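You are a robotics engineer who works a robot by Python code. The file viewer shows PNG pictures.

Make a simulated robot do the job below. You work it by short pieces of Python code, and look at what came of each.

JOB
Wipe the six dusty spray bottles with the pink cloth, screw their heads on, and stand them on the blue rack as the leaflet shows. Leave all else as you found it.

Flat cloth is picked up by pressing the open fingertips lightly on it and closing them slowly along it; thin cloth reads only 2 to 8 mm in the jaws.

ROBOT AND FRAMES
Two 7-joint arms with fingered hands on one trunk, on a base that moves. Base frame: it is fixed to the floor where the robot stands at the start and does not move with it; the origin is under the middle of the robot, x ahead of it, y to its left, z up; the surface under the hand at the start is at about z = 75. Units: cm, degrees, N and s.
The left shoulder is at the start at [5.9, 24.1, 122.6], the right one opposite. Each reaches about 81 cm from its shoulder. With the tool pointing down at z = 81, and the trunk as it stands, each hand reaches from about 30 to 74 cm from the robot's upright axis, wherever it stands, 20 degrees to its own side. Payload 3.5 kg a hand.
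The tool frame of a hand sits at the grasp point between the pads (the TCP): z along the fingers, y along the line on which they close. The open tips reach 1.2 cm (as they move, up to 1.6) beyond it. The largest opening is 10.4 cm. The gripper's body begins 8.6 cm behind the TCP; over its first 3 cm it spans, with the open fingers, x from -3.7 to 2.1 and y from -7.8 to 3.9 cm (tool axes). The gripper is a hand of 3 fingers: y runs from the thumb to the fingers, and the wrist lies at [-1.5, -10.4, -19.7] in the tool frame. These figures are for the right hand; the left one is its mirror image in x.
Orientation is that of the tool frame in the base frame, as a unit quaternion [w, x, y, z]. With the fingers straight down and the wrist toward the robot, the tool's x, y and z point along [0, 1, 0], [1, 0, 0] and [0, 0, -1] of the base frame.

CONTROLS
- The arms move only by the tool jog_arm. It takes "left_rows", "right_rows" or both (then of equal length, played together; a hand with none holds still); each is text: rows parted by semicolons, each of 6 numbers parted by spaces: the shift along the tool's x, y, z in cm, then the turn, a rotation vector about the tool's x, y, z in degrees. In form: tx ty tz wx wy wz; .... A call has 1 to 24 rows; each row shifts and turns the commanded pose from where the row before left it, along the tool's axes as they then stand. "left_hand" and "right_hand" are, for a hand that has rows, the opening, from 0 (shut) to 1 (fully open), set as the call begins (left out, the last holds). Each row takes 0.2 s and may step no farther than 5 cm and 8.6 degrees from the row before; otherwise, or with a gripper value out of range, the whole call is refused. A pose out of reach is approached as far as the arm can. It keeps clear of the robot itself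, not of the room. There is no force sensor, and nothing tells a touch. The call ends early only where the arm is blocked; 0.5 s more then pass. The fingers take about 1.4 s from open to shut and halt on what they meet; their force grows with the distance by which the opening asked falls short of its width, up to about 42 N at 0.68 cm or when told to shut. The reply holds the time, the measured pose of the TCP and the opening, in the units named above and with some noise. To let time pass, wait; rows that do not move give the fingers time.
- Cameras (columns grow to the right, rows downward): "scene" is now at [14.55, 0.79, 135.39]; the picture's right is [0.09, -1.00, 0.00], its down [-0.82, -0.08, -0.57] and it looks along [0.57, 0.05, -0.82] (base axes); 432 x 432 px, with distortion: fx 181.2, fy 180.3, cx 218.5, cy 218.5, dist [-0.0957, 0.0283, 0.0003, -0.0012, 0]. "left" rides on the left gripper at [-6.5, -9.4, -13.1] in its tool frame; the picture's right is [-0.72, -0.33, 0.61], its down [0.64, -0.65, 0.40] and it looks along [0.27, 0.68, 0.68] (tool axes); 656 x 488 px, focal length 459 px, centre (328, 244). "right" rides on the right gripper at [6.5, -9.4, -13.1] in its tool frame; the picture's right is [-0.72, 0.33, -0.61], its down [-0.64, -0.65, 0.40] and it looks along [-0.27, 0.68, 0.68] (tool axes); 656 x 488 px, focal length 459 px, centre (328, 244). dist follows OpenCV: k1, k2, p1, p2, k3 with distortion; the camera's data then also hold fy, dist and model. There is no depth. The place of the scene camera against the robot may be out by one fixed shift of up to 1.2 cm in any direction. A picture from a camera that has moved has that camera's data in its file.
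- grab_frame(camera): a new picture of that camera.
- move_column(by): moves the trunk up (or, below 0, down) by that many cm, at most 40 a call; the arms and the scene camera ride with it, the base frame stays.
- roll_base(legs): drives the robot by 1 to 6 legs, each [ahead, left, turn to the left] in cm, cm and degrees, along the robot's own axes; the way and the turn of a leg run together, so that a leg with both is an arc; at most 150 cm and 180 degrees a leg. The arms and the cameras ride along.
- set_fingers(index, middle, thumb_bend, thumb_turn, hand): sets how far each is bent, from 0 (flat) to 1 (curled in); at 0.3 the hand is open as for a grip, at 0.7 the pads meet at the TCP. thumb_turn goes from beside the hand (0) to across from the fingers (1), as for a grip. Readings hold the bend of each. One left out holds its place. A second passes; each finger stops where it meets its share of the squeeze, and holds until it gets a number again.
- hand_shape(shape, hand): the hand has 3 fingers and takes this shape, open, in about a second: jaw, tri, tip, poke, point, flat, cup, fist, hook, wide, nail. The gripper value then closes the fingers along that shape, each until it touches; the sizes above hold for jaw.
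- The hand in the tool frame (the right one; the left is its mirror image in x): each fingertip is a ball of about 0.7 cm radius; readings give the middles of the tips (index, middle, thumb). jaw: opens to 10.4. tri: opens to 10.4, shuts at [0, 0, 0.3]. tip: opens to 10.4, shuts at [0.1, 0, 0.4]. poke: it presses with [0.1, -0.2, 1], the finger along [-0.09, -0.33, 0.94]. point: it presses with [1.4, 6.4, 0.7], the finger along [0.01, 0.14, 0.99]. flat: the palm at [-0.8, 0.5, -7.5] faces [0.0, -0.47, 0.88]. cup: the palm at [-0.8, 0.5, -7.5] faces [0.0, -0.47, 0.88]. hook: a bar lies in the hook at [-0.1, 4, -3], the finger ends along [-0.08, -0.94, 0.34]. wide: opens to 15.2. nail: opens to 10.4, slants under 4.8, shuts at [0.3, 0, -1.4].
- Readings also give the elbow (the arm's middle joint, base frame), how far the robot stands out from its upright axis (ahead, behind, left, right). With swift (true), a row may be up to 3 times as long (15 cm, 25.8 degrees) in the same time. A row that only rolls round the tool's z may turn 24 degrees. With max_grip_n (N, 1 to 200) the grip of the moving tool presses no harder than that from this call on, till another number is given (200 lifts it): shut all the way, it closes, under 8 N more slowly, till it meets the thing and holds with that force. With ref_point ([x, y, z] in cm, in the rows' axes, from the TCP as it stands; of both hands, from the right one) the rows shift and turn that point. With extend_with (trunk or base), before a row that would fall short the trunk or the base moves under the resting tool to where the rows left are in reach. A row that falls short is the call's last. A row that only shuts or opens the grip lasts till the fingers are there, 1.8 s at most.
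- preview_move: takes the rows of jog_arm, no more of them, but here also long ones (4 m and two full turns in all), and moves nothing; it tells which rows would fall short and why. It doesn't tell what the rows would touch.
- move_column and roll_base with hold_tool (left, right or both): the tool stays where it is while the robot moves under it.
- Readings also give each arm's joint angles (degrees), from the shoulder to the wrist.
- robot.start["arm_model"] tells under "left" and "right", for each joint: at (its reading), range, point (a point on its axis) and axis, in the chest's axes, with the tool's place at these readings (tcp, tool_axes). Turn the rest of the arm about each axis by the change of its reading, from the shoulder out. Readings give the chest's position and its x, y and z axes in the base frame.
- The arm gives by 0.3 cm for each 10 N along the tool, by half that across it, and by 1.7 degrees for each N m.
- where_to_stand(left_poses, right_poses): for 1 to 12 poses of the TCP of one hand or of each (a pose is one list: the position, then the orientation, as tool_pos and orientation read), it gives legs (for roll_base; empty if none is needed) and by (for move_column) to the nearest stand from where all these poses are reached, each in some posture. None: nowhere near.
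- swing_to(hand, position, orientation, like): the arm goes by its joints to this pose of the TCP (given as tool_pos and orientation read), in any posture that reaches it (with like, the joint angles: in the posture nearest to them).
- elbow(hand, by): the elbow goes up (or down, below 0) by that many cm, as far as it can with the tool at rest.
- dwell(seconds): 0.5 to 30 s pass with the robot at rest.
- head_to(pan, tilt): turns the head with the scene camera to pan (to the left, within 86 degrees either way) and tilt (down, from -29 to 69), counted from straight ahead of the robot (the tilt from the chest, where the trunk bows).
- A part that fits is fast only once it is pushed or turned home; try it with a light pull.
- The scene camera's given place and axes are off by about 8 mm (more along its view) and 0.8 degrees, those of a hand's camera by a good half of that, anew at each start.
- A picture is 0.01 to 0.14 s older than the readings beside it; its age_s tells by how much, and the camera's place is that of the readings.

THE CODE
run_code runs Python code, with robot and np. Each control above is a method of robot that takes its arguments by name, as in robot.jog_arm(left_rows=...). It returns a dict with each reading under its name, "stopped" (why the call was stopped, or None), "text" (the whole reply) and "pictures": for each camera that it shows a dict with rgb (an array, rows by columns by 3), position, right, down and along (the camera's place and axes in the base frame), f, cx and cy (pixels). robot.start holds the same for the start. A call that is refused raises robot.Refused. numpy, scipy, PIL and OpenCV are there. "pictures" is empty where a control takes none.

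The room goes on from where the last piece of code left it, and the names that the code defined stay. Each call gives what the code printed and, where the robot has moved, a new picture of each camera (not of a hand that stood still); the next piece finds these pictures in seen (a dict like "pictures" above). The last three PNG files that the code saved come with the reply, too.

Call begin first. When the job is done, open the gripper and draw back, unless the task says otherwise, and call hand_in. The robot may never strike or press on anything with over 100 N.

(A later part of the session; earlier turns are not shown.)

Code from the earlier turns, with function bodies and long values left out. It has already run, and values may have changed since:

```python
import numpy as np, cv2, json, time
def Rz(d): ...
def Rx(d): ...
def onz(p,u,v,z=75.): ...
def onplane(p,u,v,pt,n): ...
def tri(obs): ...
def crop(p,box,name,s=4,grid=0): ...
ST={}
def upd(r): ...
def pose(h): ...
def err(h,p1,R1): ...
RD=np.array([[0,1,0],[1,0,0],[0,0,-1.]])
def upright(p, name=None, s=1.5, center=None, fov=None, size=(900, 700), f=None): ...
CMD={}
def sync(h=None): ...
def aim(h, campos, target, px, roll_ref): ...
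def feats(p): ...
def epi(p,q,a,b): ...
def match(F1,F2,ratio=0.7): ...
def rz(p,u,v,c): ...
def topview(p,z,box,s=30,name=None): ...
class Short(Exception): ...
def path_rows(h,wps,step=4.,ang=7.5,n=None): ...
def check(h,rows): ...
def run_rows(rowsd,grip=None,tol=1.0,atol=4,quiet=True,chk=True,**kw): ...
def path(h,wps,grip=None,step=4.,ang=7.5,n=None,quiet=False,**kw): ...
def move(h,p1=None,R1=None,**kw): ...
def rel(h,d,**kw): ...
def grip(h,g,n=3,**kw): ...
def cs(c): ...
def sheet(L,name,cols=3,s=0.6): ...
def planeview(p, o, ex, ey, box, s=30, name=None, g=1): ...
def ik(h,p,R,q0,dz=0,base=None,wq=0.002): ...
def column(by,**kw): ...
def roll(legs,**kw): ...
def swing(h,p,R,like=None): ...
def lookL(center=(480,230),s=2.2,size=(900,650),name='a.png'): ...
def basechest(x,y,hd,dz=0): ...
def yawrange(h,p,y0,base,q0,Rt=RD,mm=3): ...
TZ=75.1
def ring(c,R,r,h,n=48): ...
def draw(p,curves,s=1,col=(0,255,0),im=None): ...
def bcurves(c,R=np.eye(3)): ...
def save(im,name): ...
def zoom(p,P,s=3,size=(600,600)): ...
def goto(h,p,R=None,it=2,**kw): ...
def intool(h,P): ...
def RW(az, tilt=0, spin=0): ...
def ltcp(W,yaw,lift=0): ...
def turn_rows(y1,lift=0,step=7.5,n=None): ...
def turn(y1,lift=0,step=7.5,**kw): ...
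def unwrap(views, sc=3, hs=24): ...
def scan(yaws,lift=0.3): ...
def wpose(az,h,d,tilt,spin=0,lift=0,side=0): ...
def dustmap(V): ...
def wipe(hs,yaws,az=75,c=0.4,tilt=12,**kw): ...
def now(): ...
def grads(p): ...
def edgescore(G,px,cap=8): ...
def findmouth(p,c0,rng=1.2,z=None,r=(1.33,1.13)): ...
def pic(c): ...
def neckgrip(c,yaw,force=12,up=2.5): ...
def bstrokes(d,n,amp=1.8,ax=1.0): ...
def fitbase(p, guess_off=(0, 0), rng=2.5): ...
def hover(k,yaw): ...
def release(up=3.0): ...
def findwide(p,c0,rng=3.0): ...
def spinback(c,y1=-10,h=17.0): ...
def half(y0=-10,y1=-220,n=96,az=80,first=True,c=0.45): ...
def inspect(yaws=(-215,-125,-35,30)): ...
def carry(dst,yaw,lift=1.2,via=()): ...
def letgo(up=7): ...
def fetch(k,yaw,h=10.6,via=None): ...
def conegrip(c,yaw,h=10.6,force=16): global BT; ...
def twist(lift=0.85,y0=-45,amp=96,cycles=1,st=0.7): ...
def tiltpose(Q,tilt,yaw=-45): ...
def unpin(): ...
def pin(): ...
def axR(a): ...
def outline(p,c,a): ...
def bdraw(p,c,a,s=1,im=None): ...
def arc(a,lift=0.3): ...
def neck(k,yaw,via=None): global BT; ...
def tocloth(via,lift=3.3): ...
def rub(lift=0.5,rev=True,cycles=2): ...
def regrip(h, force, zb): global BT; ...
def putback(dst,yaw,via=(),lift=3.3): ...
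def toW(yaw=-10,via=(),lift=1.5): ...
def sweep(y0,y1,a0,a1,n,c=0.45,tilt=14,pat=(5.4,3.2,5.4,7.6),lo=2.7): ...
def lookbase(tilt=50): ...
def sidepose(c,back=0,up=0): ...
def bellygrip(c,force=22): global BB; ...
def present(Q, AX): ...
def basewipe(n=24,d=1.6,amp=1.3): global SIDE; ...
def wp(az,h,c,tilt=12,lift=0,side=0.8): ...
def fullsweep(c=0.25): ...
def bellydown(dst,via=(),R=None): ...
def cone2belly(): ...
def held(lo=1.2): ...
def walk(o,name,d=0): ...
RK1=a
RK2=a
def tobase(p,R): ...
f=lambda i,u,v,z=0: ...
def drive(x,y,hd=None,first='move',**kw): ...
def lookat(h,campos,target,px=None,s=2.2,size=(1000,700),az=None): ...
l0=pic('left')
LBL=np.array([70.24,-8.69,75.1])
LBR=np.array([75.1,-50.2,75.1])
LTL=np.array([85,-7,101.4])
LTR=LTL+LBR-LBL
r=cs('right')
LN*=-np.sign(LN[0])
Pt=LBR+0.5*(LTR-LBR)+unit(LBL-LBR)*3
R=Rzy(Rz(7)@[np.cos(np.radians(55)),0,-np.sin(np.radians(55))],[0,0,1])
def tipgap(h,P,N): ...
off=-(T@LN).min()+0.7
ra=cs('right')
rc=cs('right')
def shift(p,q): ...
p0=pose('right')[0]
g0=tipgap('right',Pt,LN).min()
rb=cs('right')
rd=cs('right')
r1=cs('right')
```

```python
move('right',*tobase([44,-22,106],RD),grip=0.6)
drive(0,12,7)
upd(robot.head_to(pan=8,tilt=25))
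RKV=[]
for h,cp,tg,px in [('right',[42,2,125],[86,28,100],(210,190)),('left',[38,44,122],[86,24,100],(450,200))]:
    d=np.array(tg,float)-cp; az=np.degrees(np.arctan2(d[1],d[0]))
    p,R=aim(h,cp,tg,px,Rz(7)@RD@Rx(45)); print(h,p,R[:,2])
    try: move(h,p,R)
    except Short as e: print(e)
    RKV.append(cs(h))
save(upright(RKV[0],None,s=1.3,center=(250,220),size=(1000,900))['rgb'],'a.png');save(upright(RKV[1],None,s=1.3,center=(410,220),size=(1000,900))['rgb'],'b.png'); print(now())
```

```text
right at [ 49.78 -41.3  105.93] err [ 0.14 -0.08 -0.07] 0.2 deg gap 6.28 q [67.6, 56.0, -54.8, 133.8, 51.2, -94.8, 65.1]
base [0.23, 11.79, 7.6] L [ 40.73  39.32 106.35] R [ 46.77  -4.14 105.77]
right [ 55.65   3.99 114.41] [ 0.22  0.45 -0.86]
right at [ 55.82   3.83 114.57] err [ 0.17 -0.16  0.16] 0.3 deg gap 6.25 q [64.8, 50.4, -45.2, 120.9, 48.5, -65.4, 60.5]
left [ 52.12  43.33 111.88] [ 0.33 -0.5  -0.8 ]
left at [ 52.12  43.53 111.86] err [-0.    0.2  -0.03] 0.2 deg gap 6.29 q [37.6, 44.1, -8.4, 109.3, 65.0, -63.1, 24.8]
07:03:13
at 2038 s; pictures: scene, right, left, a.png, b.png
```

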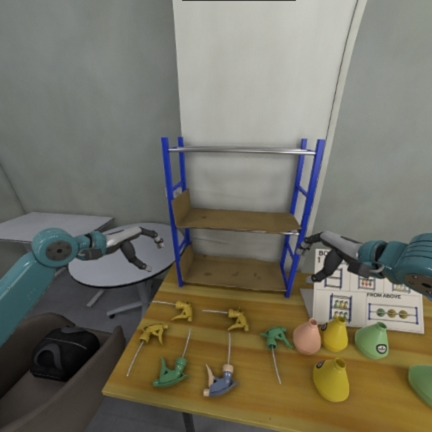

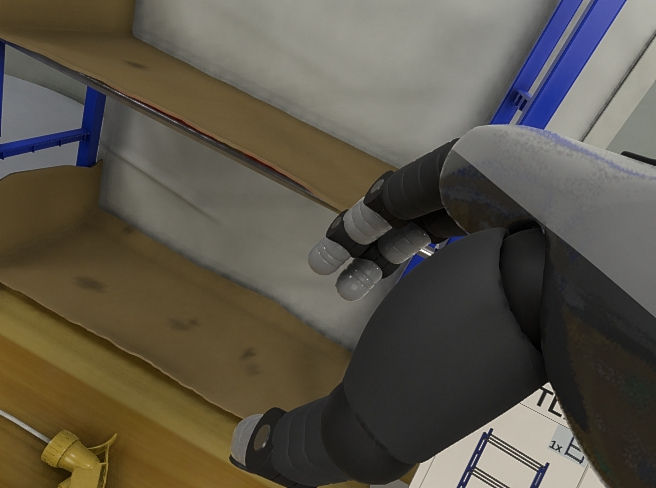

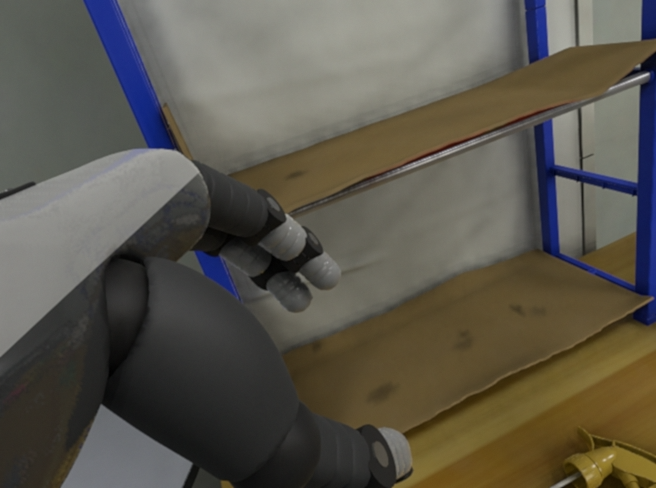

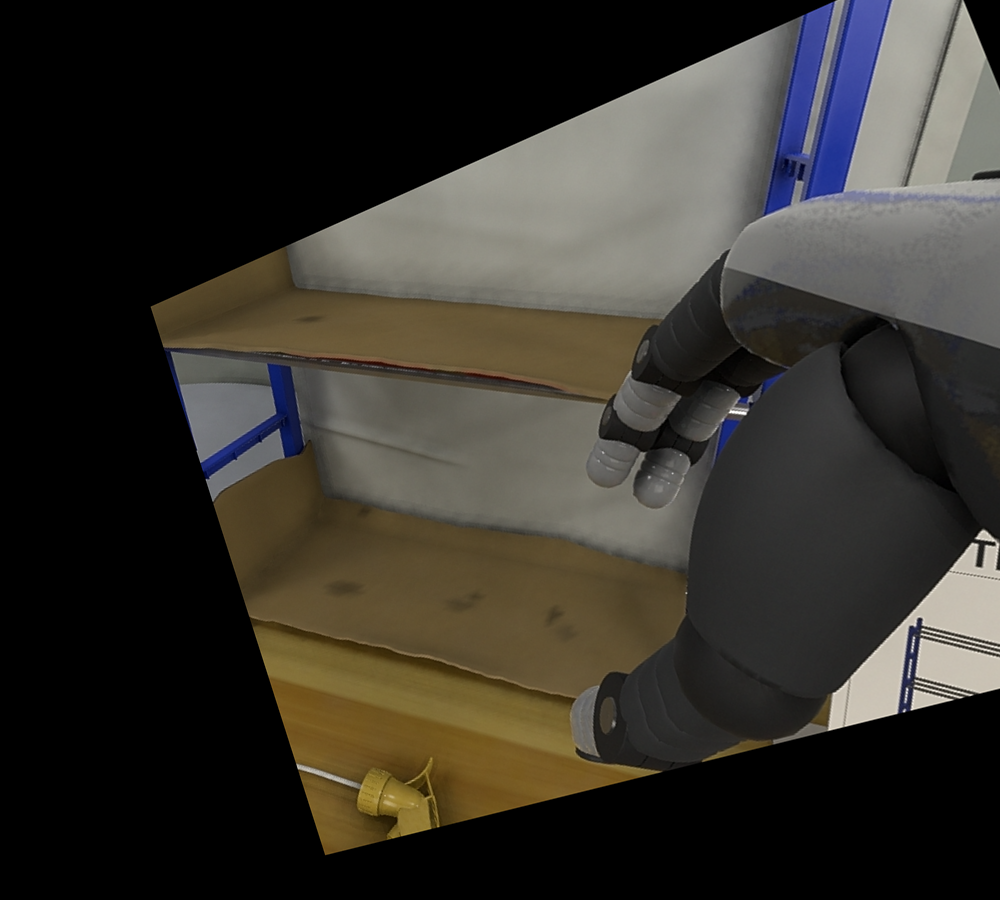

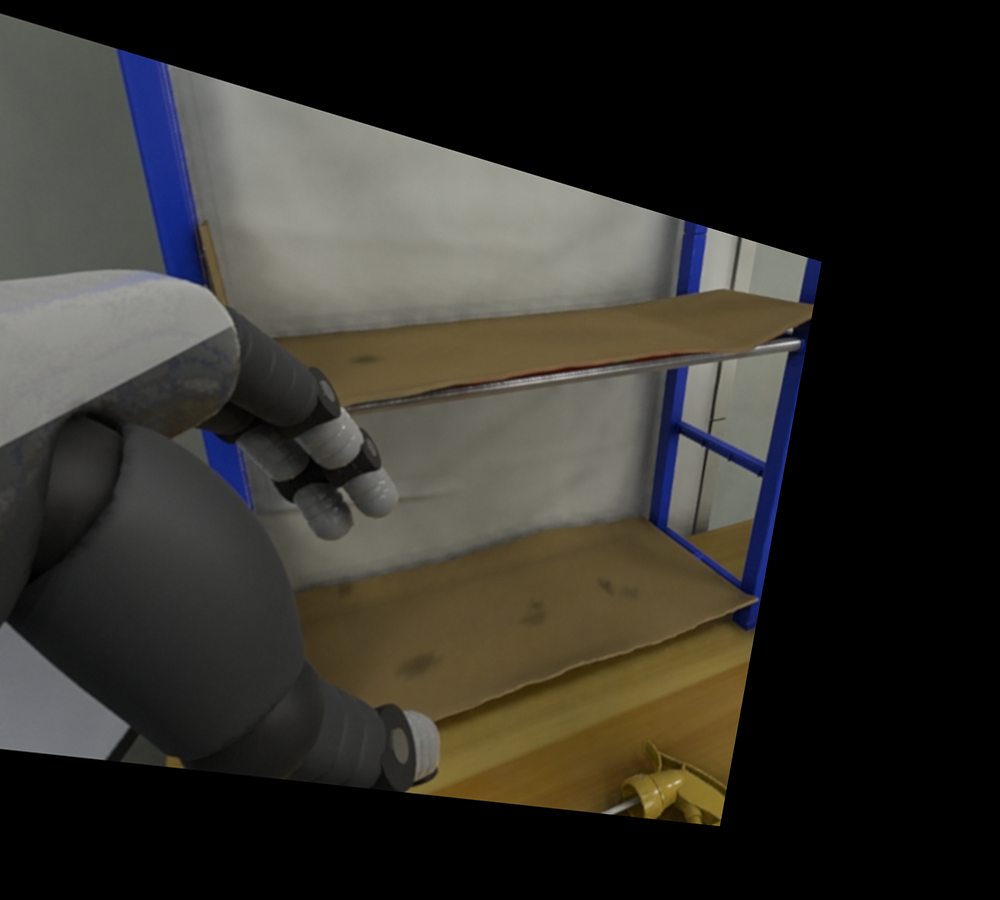

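```python
for h,cp,tg,px in [('right',[44,8,108],[84,36,94],(200,210)),('left',[44,34,108],[88,12,94],(470,220))]:
    p,R=aim(h,cp,tg,px,Rz(7)@RD@Rx(45)); print(h,p,R[:,2])
    try: move(h,p,R)
    except Short as e: print(e)
    RKV.append(cs(h))
crop(RKV[2],(0,0,656,488),'a.png',s=1.8,grid=50); crop(RKV[3],(0,0,656,488),'b.png',s=1.8,grid=50); crop(RKV[1],(0,0,656,488),'c.png',s=1.8,grid=50); print(now())
```

```text
right [ 58.85  12.24 100.02] [ 0.32  0.61 -0.72]
right at [58.97 12.25 99.91] err [ 0.12  0.01 -0.11] 0.5 deg gap 6.25 q [41.6, 34.7, -48.7, 104.7, 14.3, -34.8, 66.5]
left [59.2  31.95 99.81] [ 0.42 -0.61 -0.67]
left at [59.22 32.07 99.78] err [ 0.02  0.12 -0.03] 0.2 deg gap 6.29 q [31.0, 23.1, -19.7, 94.0, 52.2, -37.0, 16.0]
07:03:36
at 2042 s; pictures: scene, right, left, a.png, b.png, c.png
```

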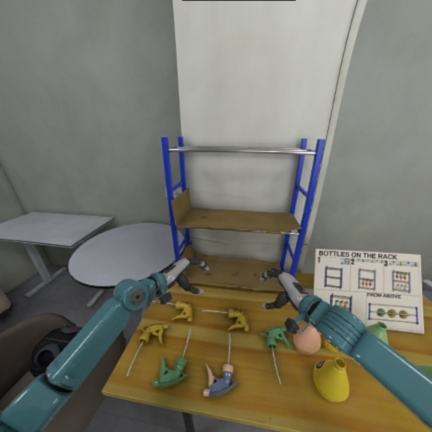

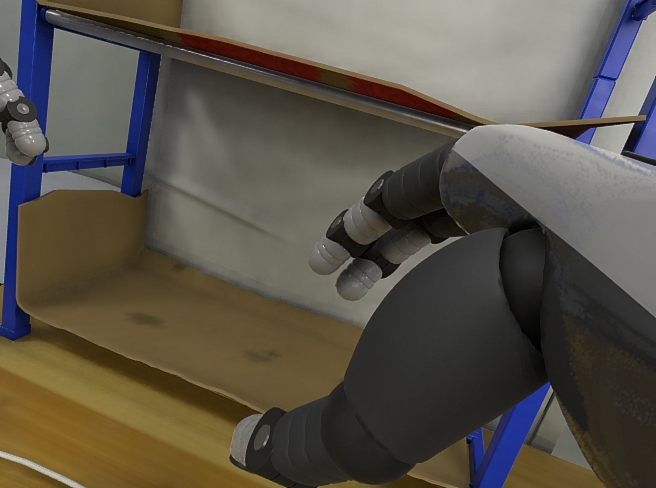

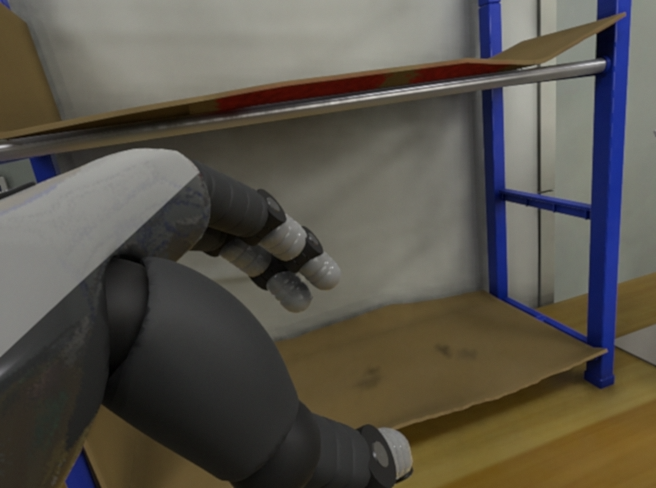

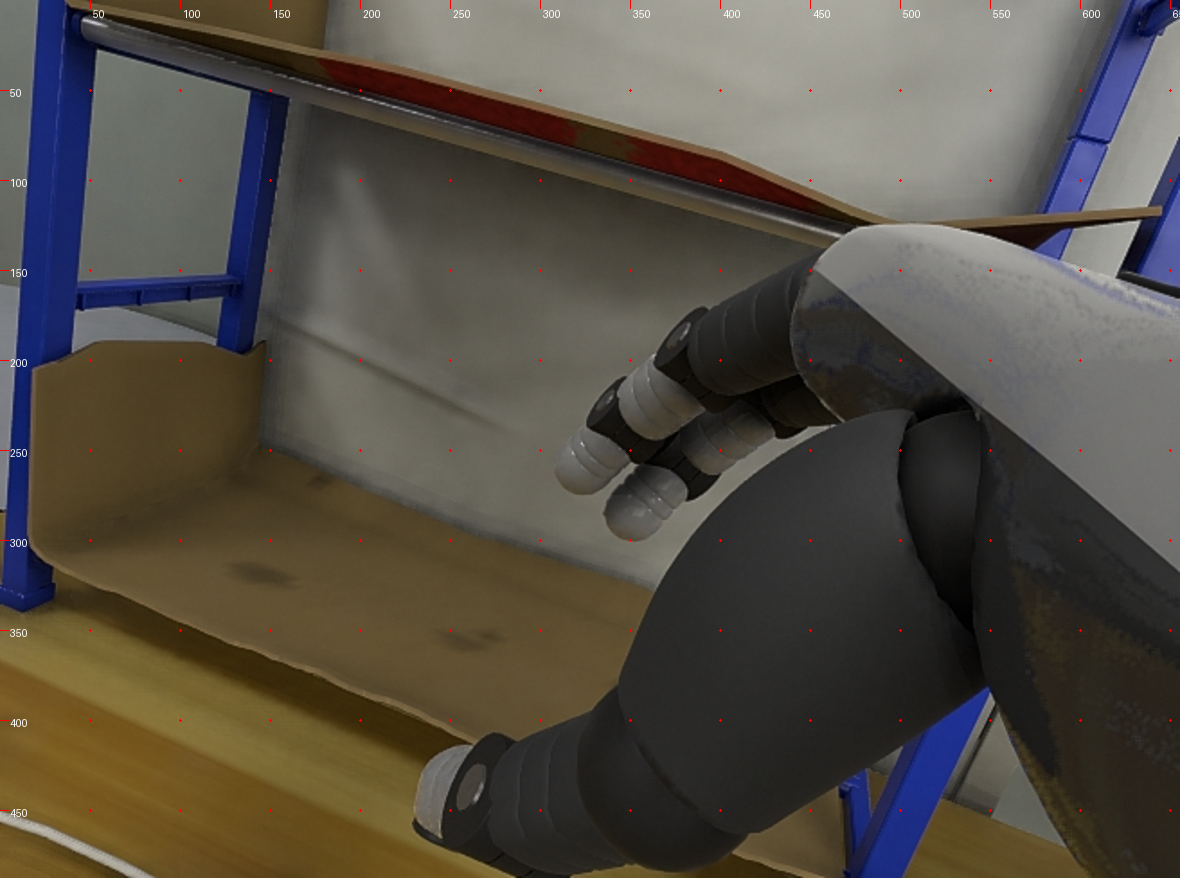

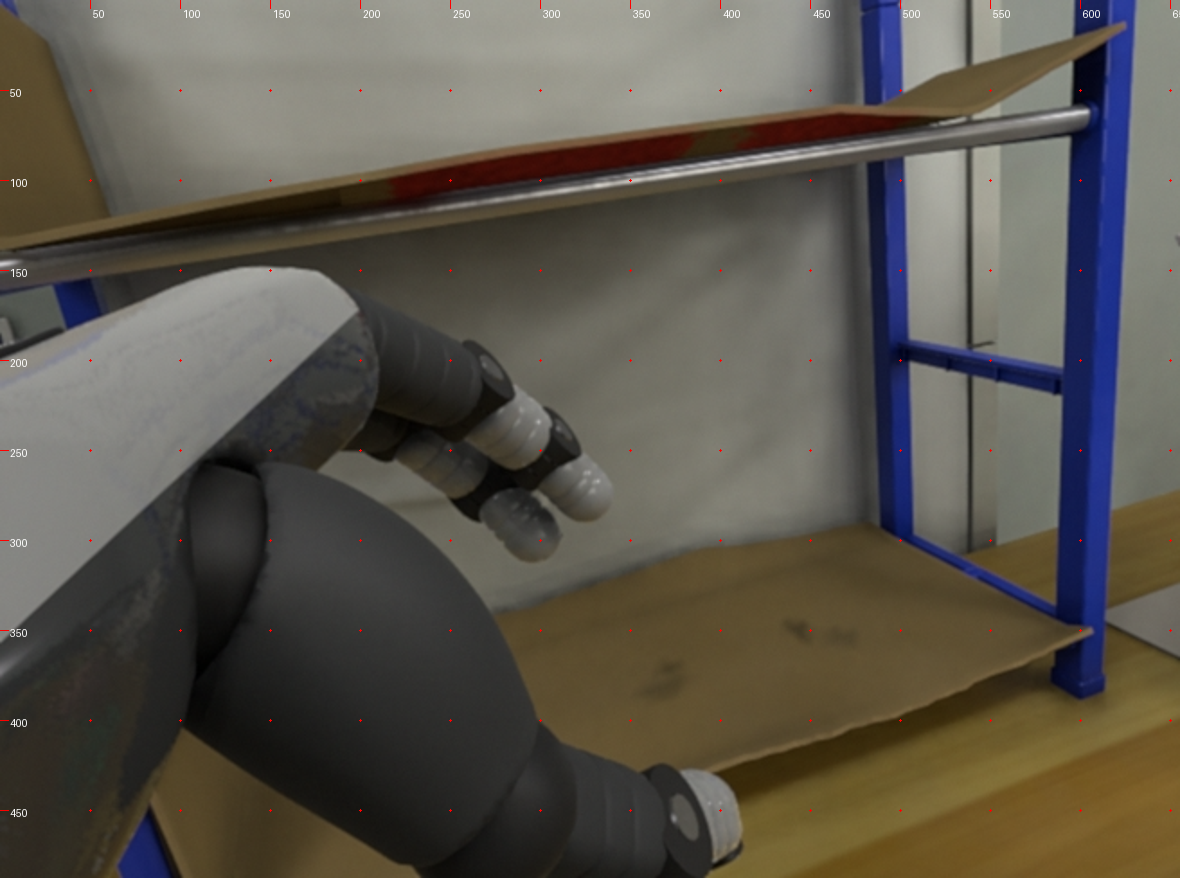

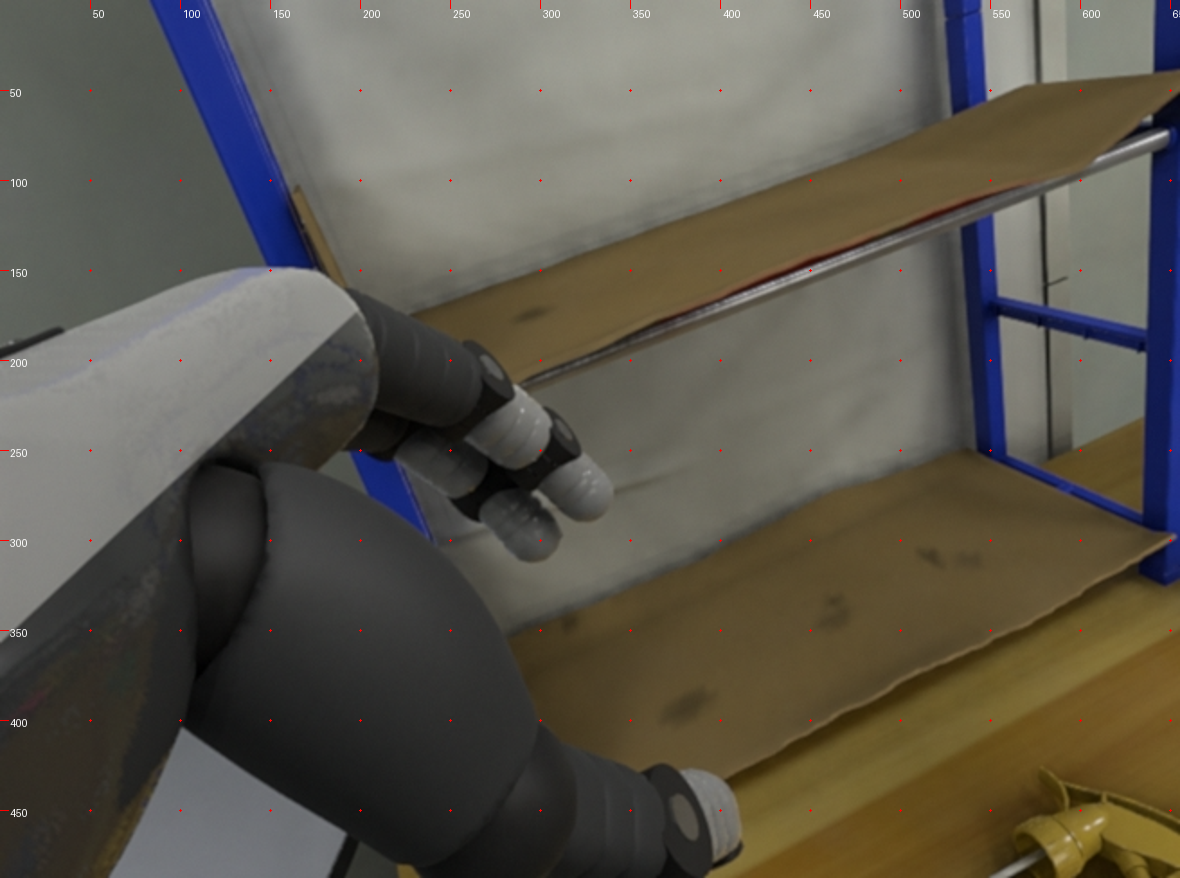

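```python
K=RKV
TU=Rz(7.3)
def uv_(P): return TU.T@np.array(P,float)
def xy_(u,v,z): return TU@np.array([u,v,z],float)
pts={'mid RF corner':[(K[2],645,117),(K[3],625,14)],
'mid rod R':[(K[3],607,65),(K[1],648,77)],
'bot RF':[(K[3],607,350),(K[1],653,298),(RK1,490,243)],
'bot RR':[(K[3],484,291),(K[1],537,250),(RK1,337,163)],
'stainA':[(K[0],89,283),(K[1],381,393),(K[2],145,319)],
'stainB':[(K[0],180,323),(K[1],463,342),(K[2],260,356),(K[3],368,378)],
'stainC':[(K[0],249,354),(K[1],516,308),(K[3],441,349)],
'stainD':[(K[0],129,230),(K[1],317,346),(K[2],178,267)],
'midstain':[(K[0],136,64),(K[1],295,174)],
'mid RR':[(K[1],572,47),(K[3],523,40)],
'bot LR':[(K[0],99,208),(K[2],145,248)],
'mid LR':[(K[0],133,37),(K[3],62,121)],
'mid kink':[(K[3],543,62),(K[1],607,91),(K[2],497,124)],
'red L':[(K[3],215,99),(K[2],179,33)],
'flap top':[(K[0],102,159),(K[2],147,189)],
}
for n,o in pts.items():
    X,e=tri(o); print(n,X,uv_(X),e)
for n,(p,u,v) in {'RF foot':(K[3],601,388),'RF foot2':(RK1,509,261),'RF foot3':(RK1,524,241),'LF foot':(K[2],13,340),'LF foot in':(K[2],30,333)}.items(): X=onz(p,u,v,TZ); print(n,X,uv_(X))
```

```text
mid RF corner [ 80.14   1.76 112.11] [ 79.72  -8.44 112.11] [0.03, 0.03]
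mid rod R [ 82.76   1.21 108.34] [ 82.25  -9.32 108.34] [0.17, 0.17]
bot RF [80.66  1.64 80.58] [80.21 -8.63 80.58] [0.06, 0.07, 0.05]
bot RR [100.68   4.3   79.8 ] [100.41  -8.53  79.8 ] [0.21, 0.22, 0.29]
stainA [82.31 38.91 80.29] [86.59 28.14 80.29] [0.04, 0.03, 0.06]
stainB [85.67 25.83 80.4 ] [88.25 14.74 80.4 ] [0.13, 0.12, 0.14, 0.13]
stainC [88.61 16.19 80.03] [89.95  4.8  80.03] [0.1, 0.07, 0.06]
stainD [94.38 44.66 81.5 ] [99.29 32.31 81.5 ] [0.14, 0.01, 0.14]
midstain [ 85.57  40.82 109.55] [ 90.06  29.61 109.55] [0.0, 0.0]
mid RR [ 92.02   3.24 112.07] [ 91.69  -8.48 112.07] [0.04, 0.04]
bot LR [94.02 50.66 82.25] [99.69 38.31 82.25] [0.03, 0.03]
mid LR [ 94.14  50.33 110.  ] [ 99.78  37.96 110.  ] [0.5, 0.5]
mid kink [ 78.85   9.94 109.43] [ 79.47  -0.16 109.43] [0.18, 0.21, 0.04]
red L [ 76.69  35.36 109.86] [ 80.56  25.33 109.86] [0.06, 0.06]
flap top [93.84 51.6  90.63] [99.64 39.26 90.63] [0.05, 0.05]
RF foot [81.92  1.01 75.1 ] [81.39 -9.41 75.1 ]
RF foot2 [81.72  1.26 75.1 ] [81.22 -9.14 75.1 ]
RF foot3 [81.98 -0.65 75.1 ] [ 81.23 -11.06  75.1 ]
LF foot [75.63 50.19 75.1 ] [81.39 40.18 75.1 ]
LF foot in [77.65 50.35 75.1 ] [83.41 40.07 75.1 ]
at 2042 s; pictures: none, as the robot has not moved
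```

```python
RACK=dict(vL=40.1,vR=-9.2,uF=81.3,uB=100.0,z0=80.3,z1=109.5)
move('right',[52,-2,108],RW(30,15),grip=0.0)
drive(5,10,7.3)
p,R=aim('left',[50,34,113],[80,5,110],(520,200),Rz(7)@RD@Rx(45)); move('left',p,R)
R=RW(28,0); C0=xy_(80.6,-5.0,0)
move('right',C0+[0,0,107.8]-R[:,2]*6,R); sync()
goto('right',C0+[0,0,107.8]-R[:,2]*0.4,R,step=2,it=1)
l0=cs('left'); r0=pic('right'); sheet([zoom(l0,C0+[0,0,110],s=3,size=(650,488)),r0],'a.png',cols=2,s=1); print(ST['right_fingertips'],now())
```

```text
right at [ 52.11  -2.13 108.07] err [ 0.11 -0.13  0.07] 0.3 deg gap 0.0 q [5.5, 10.3, -19.2, 138.5, -33.8, -69.2, 113.7]
base [5.05, 9.73, 7.3] L [64.01 30.05 99.72] R [ 56.88  -4.29 108.11]
left at [ 63.63  26.53 105.1 ] err [ 0.1   0.07 -0.01] 0.3 deg gap 6.29 q [34.8, 20.3, -17.1, 88.9, 76.7, -40.7, 16.4]
right at [ 75.35   2.13 108.03] err [ 0.07 -0.34  0.23] 0.3 deg gap 0.0 q [35.4, 7.2, -28.5, 87.3, -51.3, -49.3, 153.2]
right goto [ 80.11   5.03 107.89] err [-0.12 -0.06  0.09] 0.5 q [45.1, 1.3, -29.1, 68.5, -57.4, -45.5, 161.9]
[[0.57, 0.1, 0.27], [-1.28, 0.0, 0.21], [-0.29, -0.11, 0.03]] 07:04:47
at 2053 s; pictures: scene, right, left, a.png
```

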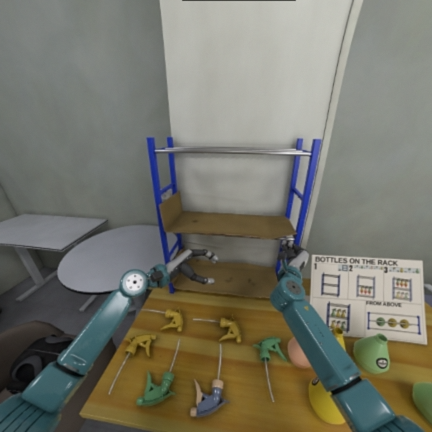

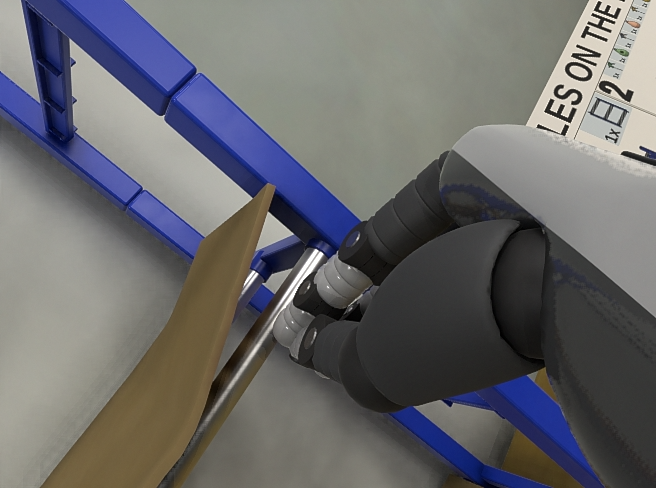

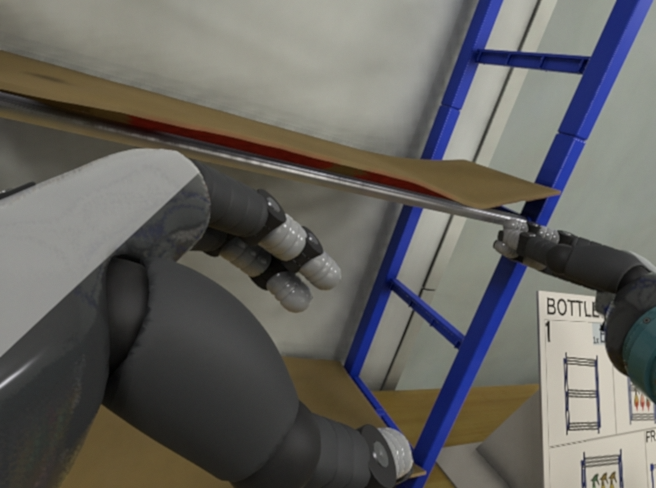

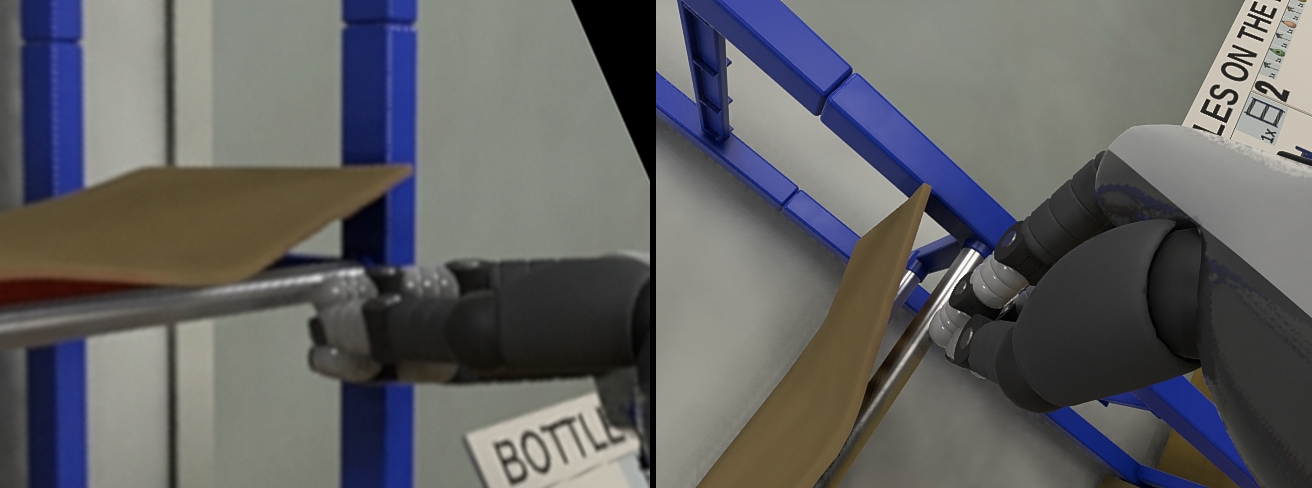

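```python
sync(); p0=pose('right')[0]; Ls=[l0]
for d in (1.4,1.9,2.3):
    move('right',p0+[0,0,d],quiet=True,step=0.8); Ls.append(cs('left'))
    e,a_=err('right',*CMD['right']); print(d,e,a_,ST['right_fingertips'])
    if e[2]<-0.35: break
move('right',p0,quiet=True); Ls.append(cs('left'))
sheet([zoom(x,C0+[0,0,110],s=3,size=(500,330)) for x in Ls],'a.png',cols=3,s=1); print(now())
```

```text
1.4 [ 0.11 -0.06 -0.03] 0.0 [[0.57, 0.1, 0.27], [-1.28, 0.0, 0.21], [-0.29, -0.11, 0.03]]
1.9 [ 0.11  0.01 -0.14] 0.0 [[0.57, 0.1, 0.27], [-1.28, 0.0, 0.21], [-0.29, -0.11, 0.03]]
2.3 [ 0.14  0.05 -0.14] 0.0 [[0.57, 0.1, 0.27], [-1.28, 0.0, 0.21], [-0.29, -0.11, 0.03]]
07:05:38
at 2058 s; pictures: scene, a.png
```

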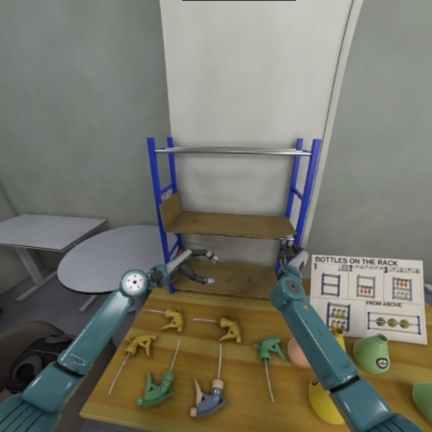

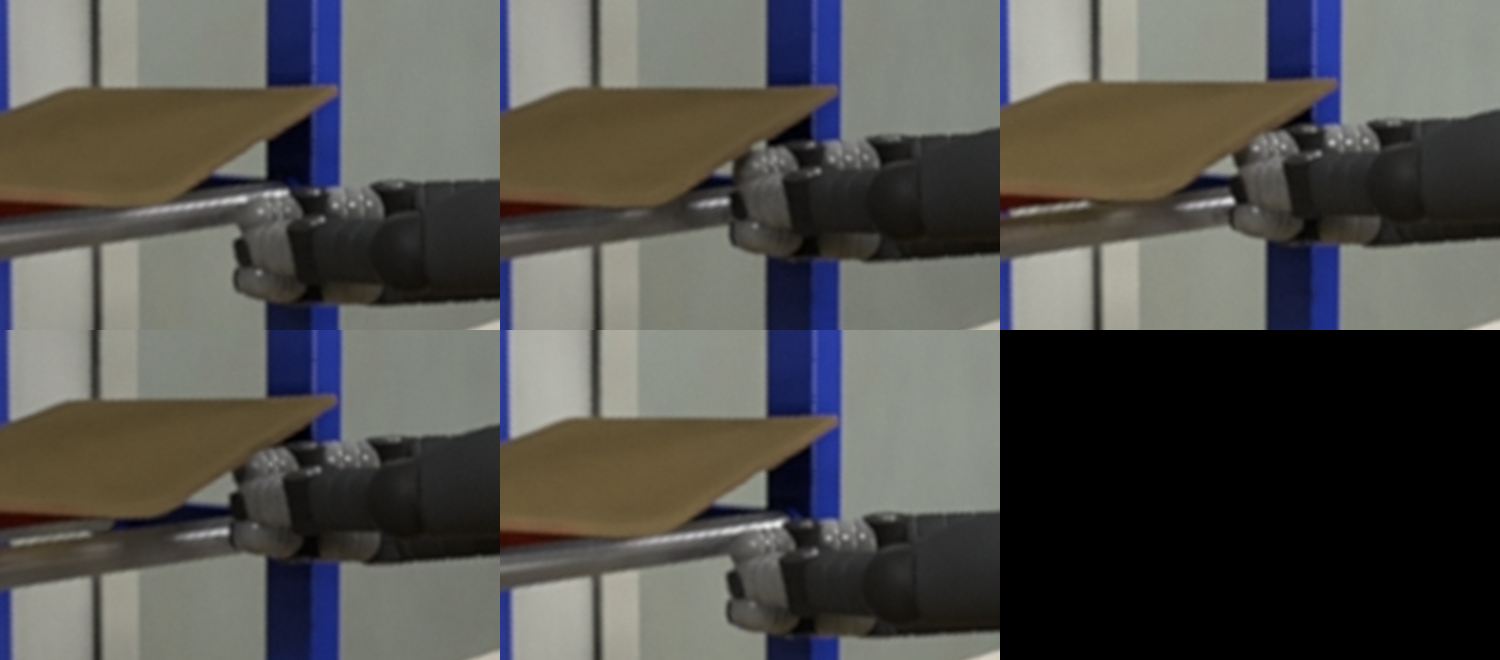

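```python
move('right',CMD['right'][0]-CMD['right'][1][:,2]*10)
CB=[]
for h,cp,tg,px in [('right',[50,8,124],[84,36,112],(190,190)),('left',[48,42,128],[84,20,110],(460,170))]:
    p,R=aim(h,cp,tg,px,Rz(7)@RD@Rx(45)); print(h,p,R[:,2])
    try: move(h,p,R)
    except Short as e: print(e)
    CB.append(cs(h))
p,R=aim('right',[50,2,134],[86,30,112],(200,170),Rz(7)@RD@Rx(45)); 
try: move('right',p,R); CB.append(cs('right'))
except Short as e: print(e)
for x,n in zip(CB,'abc'): crop(x,(0,0,656,400),n+'.png',s=1.8,grid=50)
print(now())
```

```text
right at [ 71.4   0.4 107.7] err [ 0.16 -0.01 -0.17] 0.1 deg gap 0.0 q [28.7, 11.0, -28.8, 98.6, -49.6, -53.1, 151.1]
right [ 64.08  13.13 115.18] [ 0.25  0.66 -0.71]
right at [ 64.09  13.24 115.13] err [ 0.01  0.11 -0.05] 0.4 deg gap 0.0 q [73.9, 38.6, -63.4, 108.6, 33.9, -46.9, 79.6]
left [ 60.64  39.32 116.37] [ 0.2  -0.61 -0.77]
left at [ 60.46  39.13 116.55] err [-0.18 -0.19  0.18] 0.3 deg gap 6.29 q [56.1, 40.6, -18.1, 95.0, 72.7, -70.1, 27.7]
right at [ 62.42   5.37 122.47] err [-0.08 -0.04  0.07] 0.2 deg gap 0.0 q [91.4, 47.3, -62.6, 107.1, 66.6, -61.3, 63.3]
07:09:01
at 2066 s; pictures: scene, right, left, a.png, b.png, c.png
```

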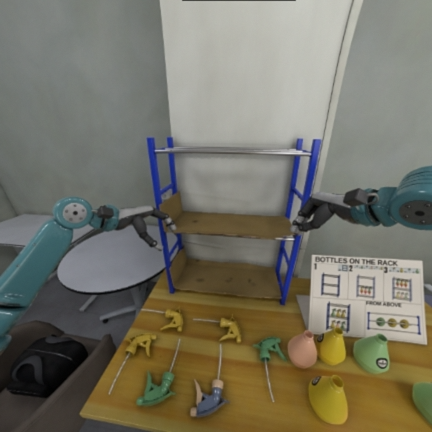

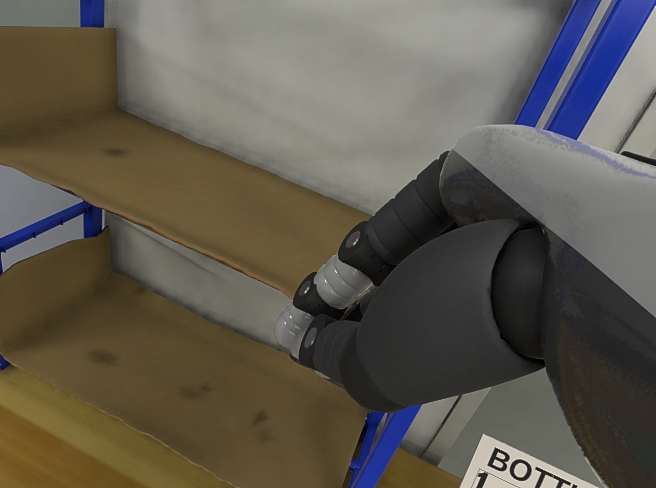

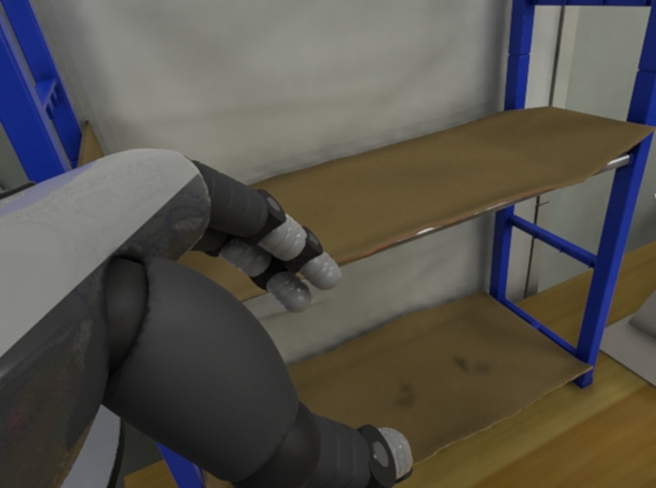

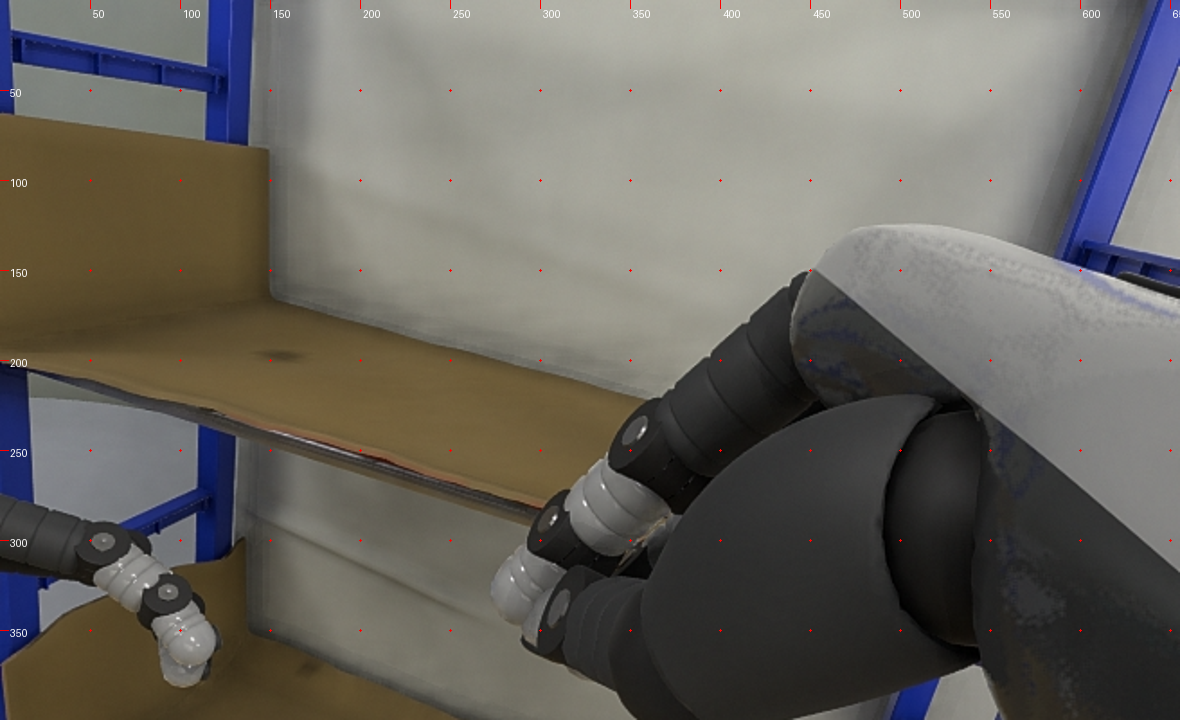

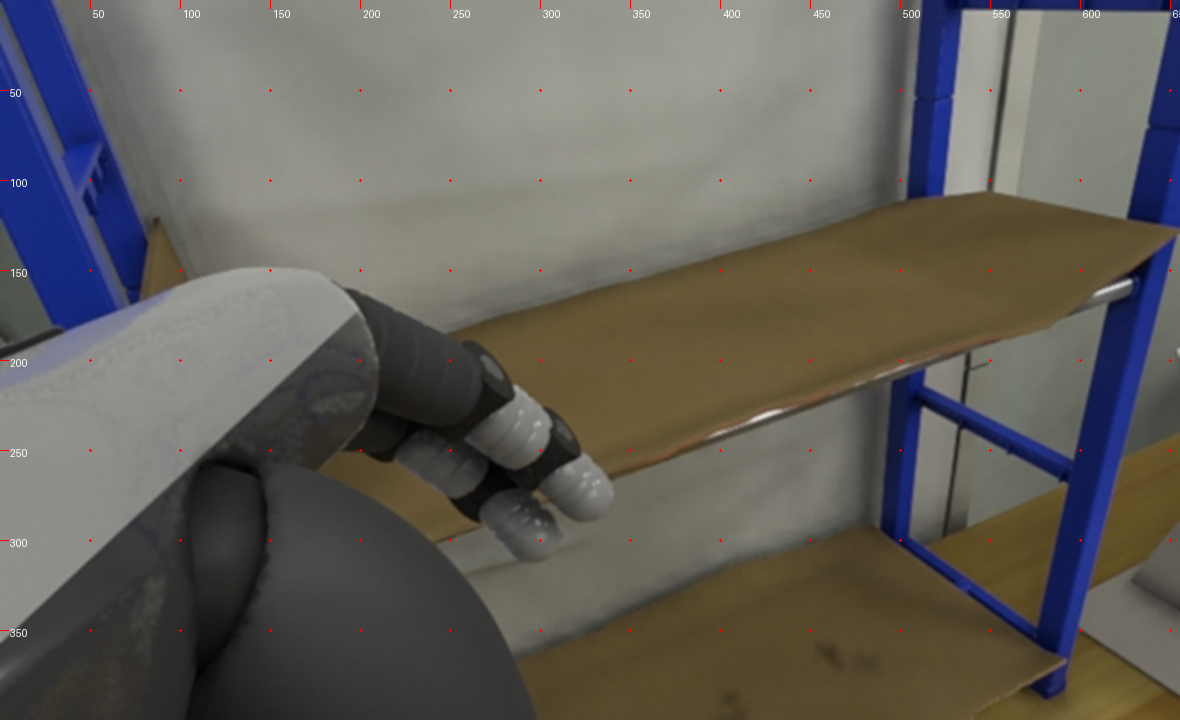

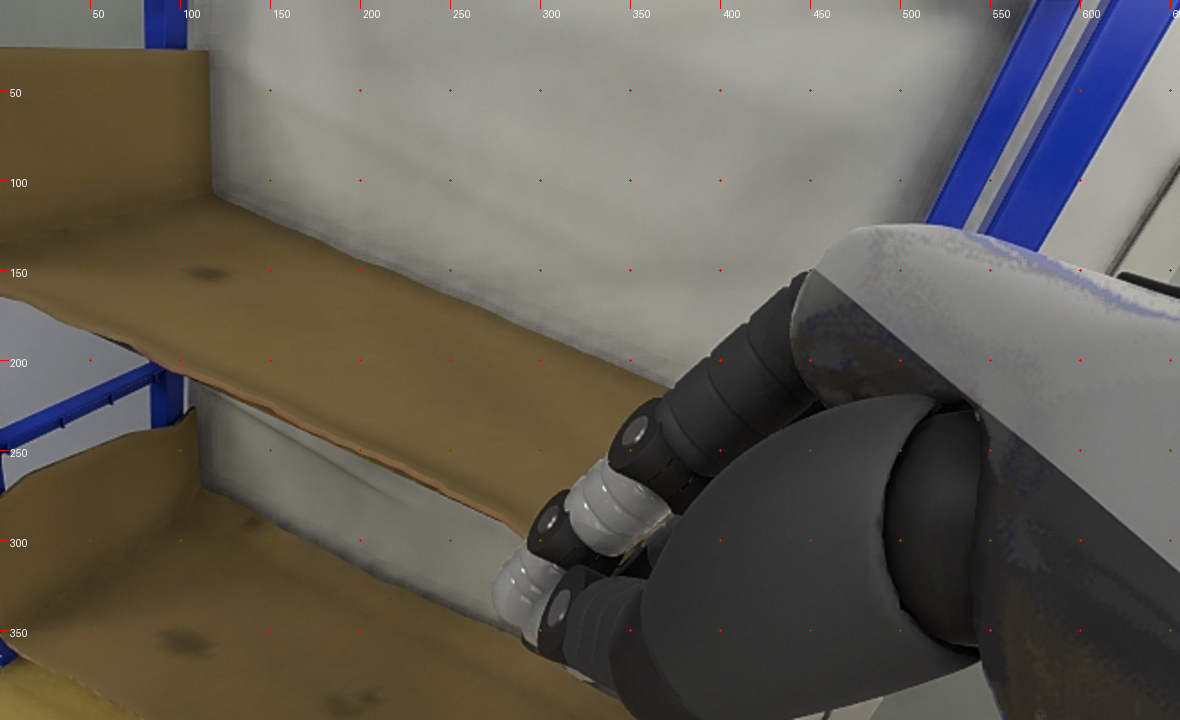

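```python
def curve(pa,A,pb,Bp):
    # A: pixels in pa ; Bp polyline in pb ; returns 3D points
    Bp=np.array(Bp,float); t=np.linspace(0,len(Bp)-1,600); D=np.column_stack([np.interp(t,np.arange(len(Bp)),Bp[:,i]) for i in (0,1)])
    out=[]
    for a in A:
        e=np.abs(epi(pa,pb,np.tile(a,(len(D),1)),D)); i=e.argmin(); out.append((tri([(pa,*a),(pb,*D[i])])[0],e[i]))
    return out
edge=[(0,165),(22,171),(50,184),(90,204),(150,228),(200,253),(250,275),(280,288)]
for X,e in curve(K[2],[(100,20),(150,27),(180,32),(220,38),(260,49),(300,60),(350,74),(400,86)],CB[2],edge): print(uv_(X),round(e,2))
pts={'flap rear top':[(CB[0],149,82),(CB[2],116,28),(CB[1],87,121),(K[1],165,103),(K[3],27,24)],
'bend rear':[(CB[0],151,164),(CB[2],119,108),(K[0],133,37)],
'stain':[(CB[0],155,197),(CB[2],114,152),(K[0],136,64),(K[1],295,174)],
'RF':[(CB[1],655,128),(K[2],645,117),(K[3],625,14)],'RR':[(CB[1],550,107),(K[1],572,47),(K[3],523,40)]}
for n,o in pts.items():
    X,e=tri(o); print(n,X,uv_(X),e)
for uv in [(480,117),(400,143),(330,160),(270,180)]: print(uv,uv_(onz(CB[1],*uv,109.6)))
for uv in [(0,63),(60,70)]: print(uv,uv_(onplane(CB[0],*uv,xy_(90,39,0),TU[:,1])))
print(uv_(onplane(K[2],38,2,xy_(80,39,0),TU[:,0])))
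```

```text
[ 80.4   32.67 109.32] 0.04
[ 79.98  27.59 109.77] 0.1
[ 79.66  24.64 109.95] 0.05
[ 79.41  21.05 110.25] 0.14
[ 79.69  17.84 110.23] 0.02
[ 79.72  14.58 110.2 ] 0.05
[ 79.71  10.65 110.14] 0.01
[ 79.73   6.95 110.21] 0.15
flap rear top [ 94.81  51.63 119.48] [100.61  39.16 119.48] [0.21, 0.28, 0.15, 0.14, 0.35]
bend rear [ 95.23  51.2  109.56] [100.96  38.68 109.56] [0.24, 0.18, 0.33]
stain [ 85.42  40.83 109.64] [ 89.91  29.65 109.64] [0.06, 0.16, 0.13, 0.05]
RF [ 80.31   1.67 112.17] [ 79.87  -8.55 112.17] [0.1, 0.1, 0.05]
RR [ 92.25   3.16 112.04] [ 91.9   -8.58 112.04] [0.14, 0.05, 0.11]
(480, 117) [100.76  -6.03 109.6 ]
(400, 143) [ 99.54   7.05 109.6 ]
(330, 160) [100.28  16.09 109.6 ]
(270, 180) [ 99.34  23.81 109.6 ]
(0, 63) [ 81.8   39.   120.23]
(60, 70) [ 87.66  39.   120.13]
[ 80.    38.61 109.41]
at 2066 s; pictures: none, as the robot has not moved
```

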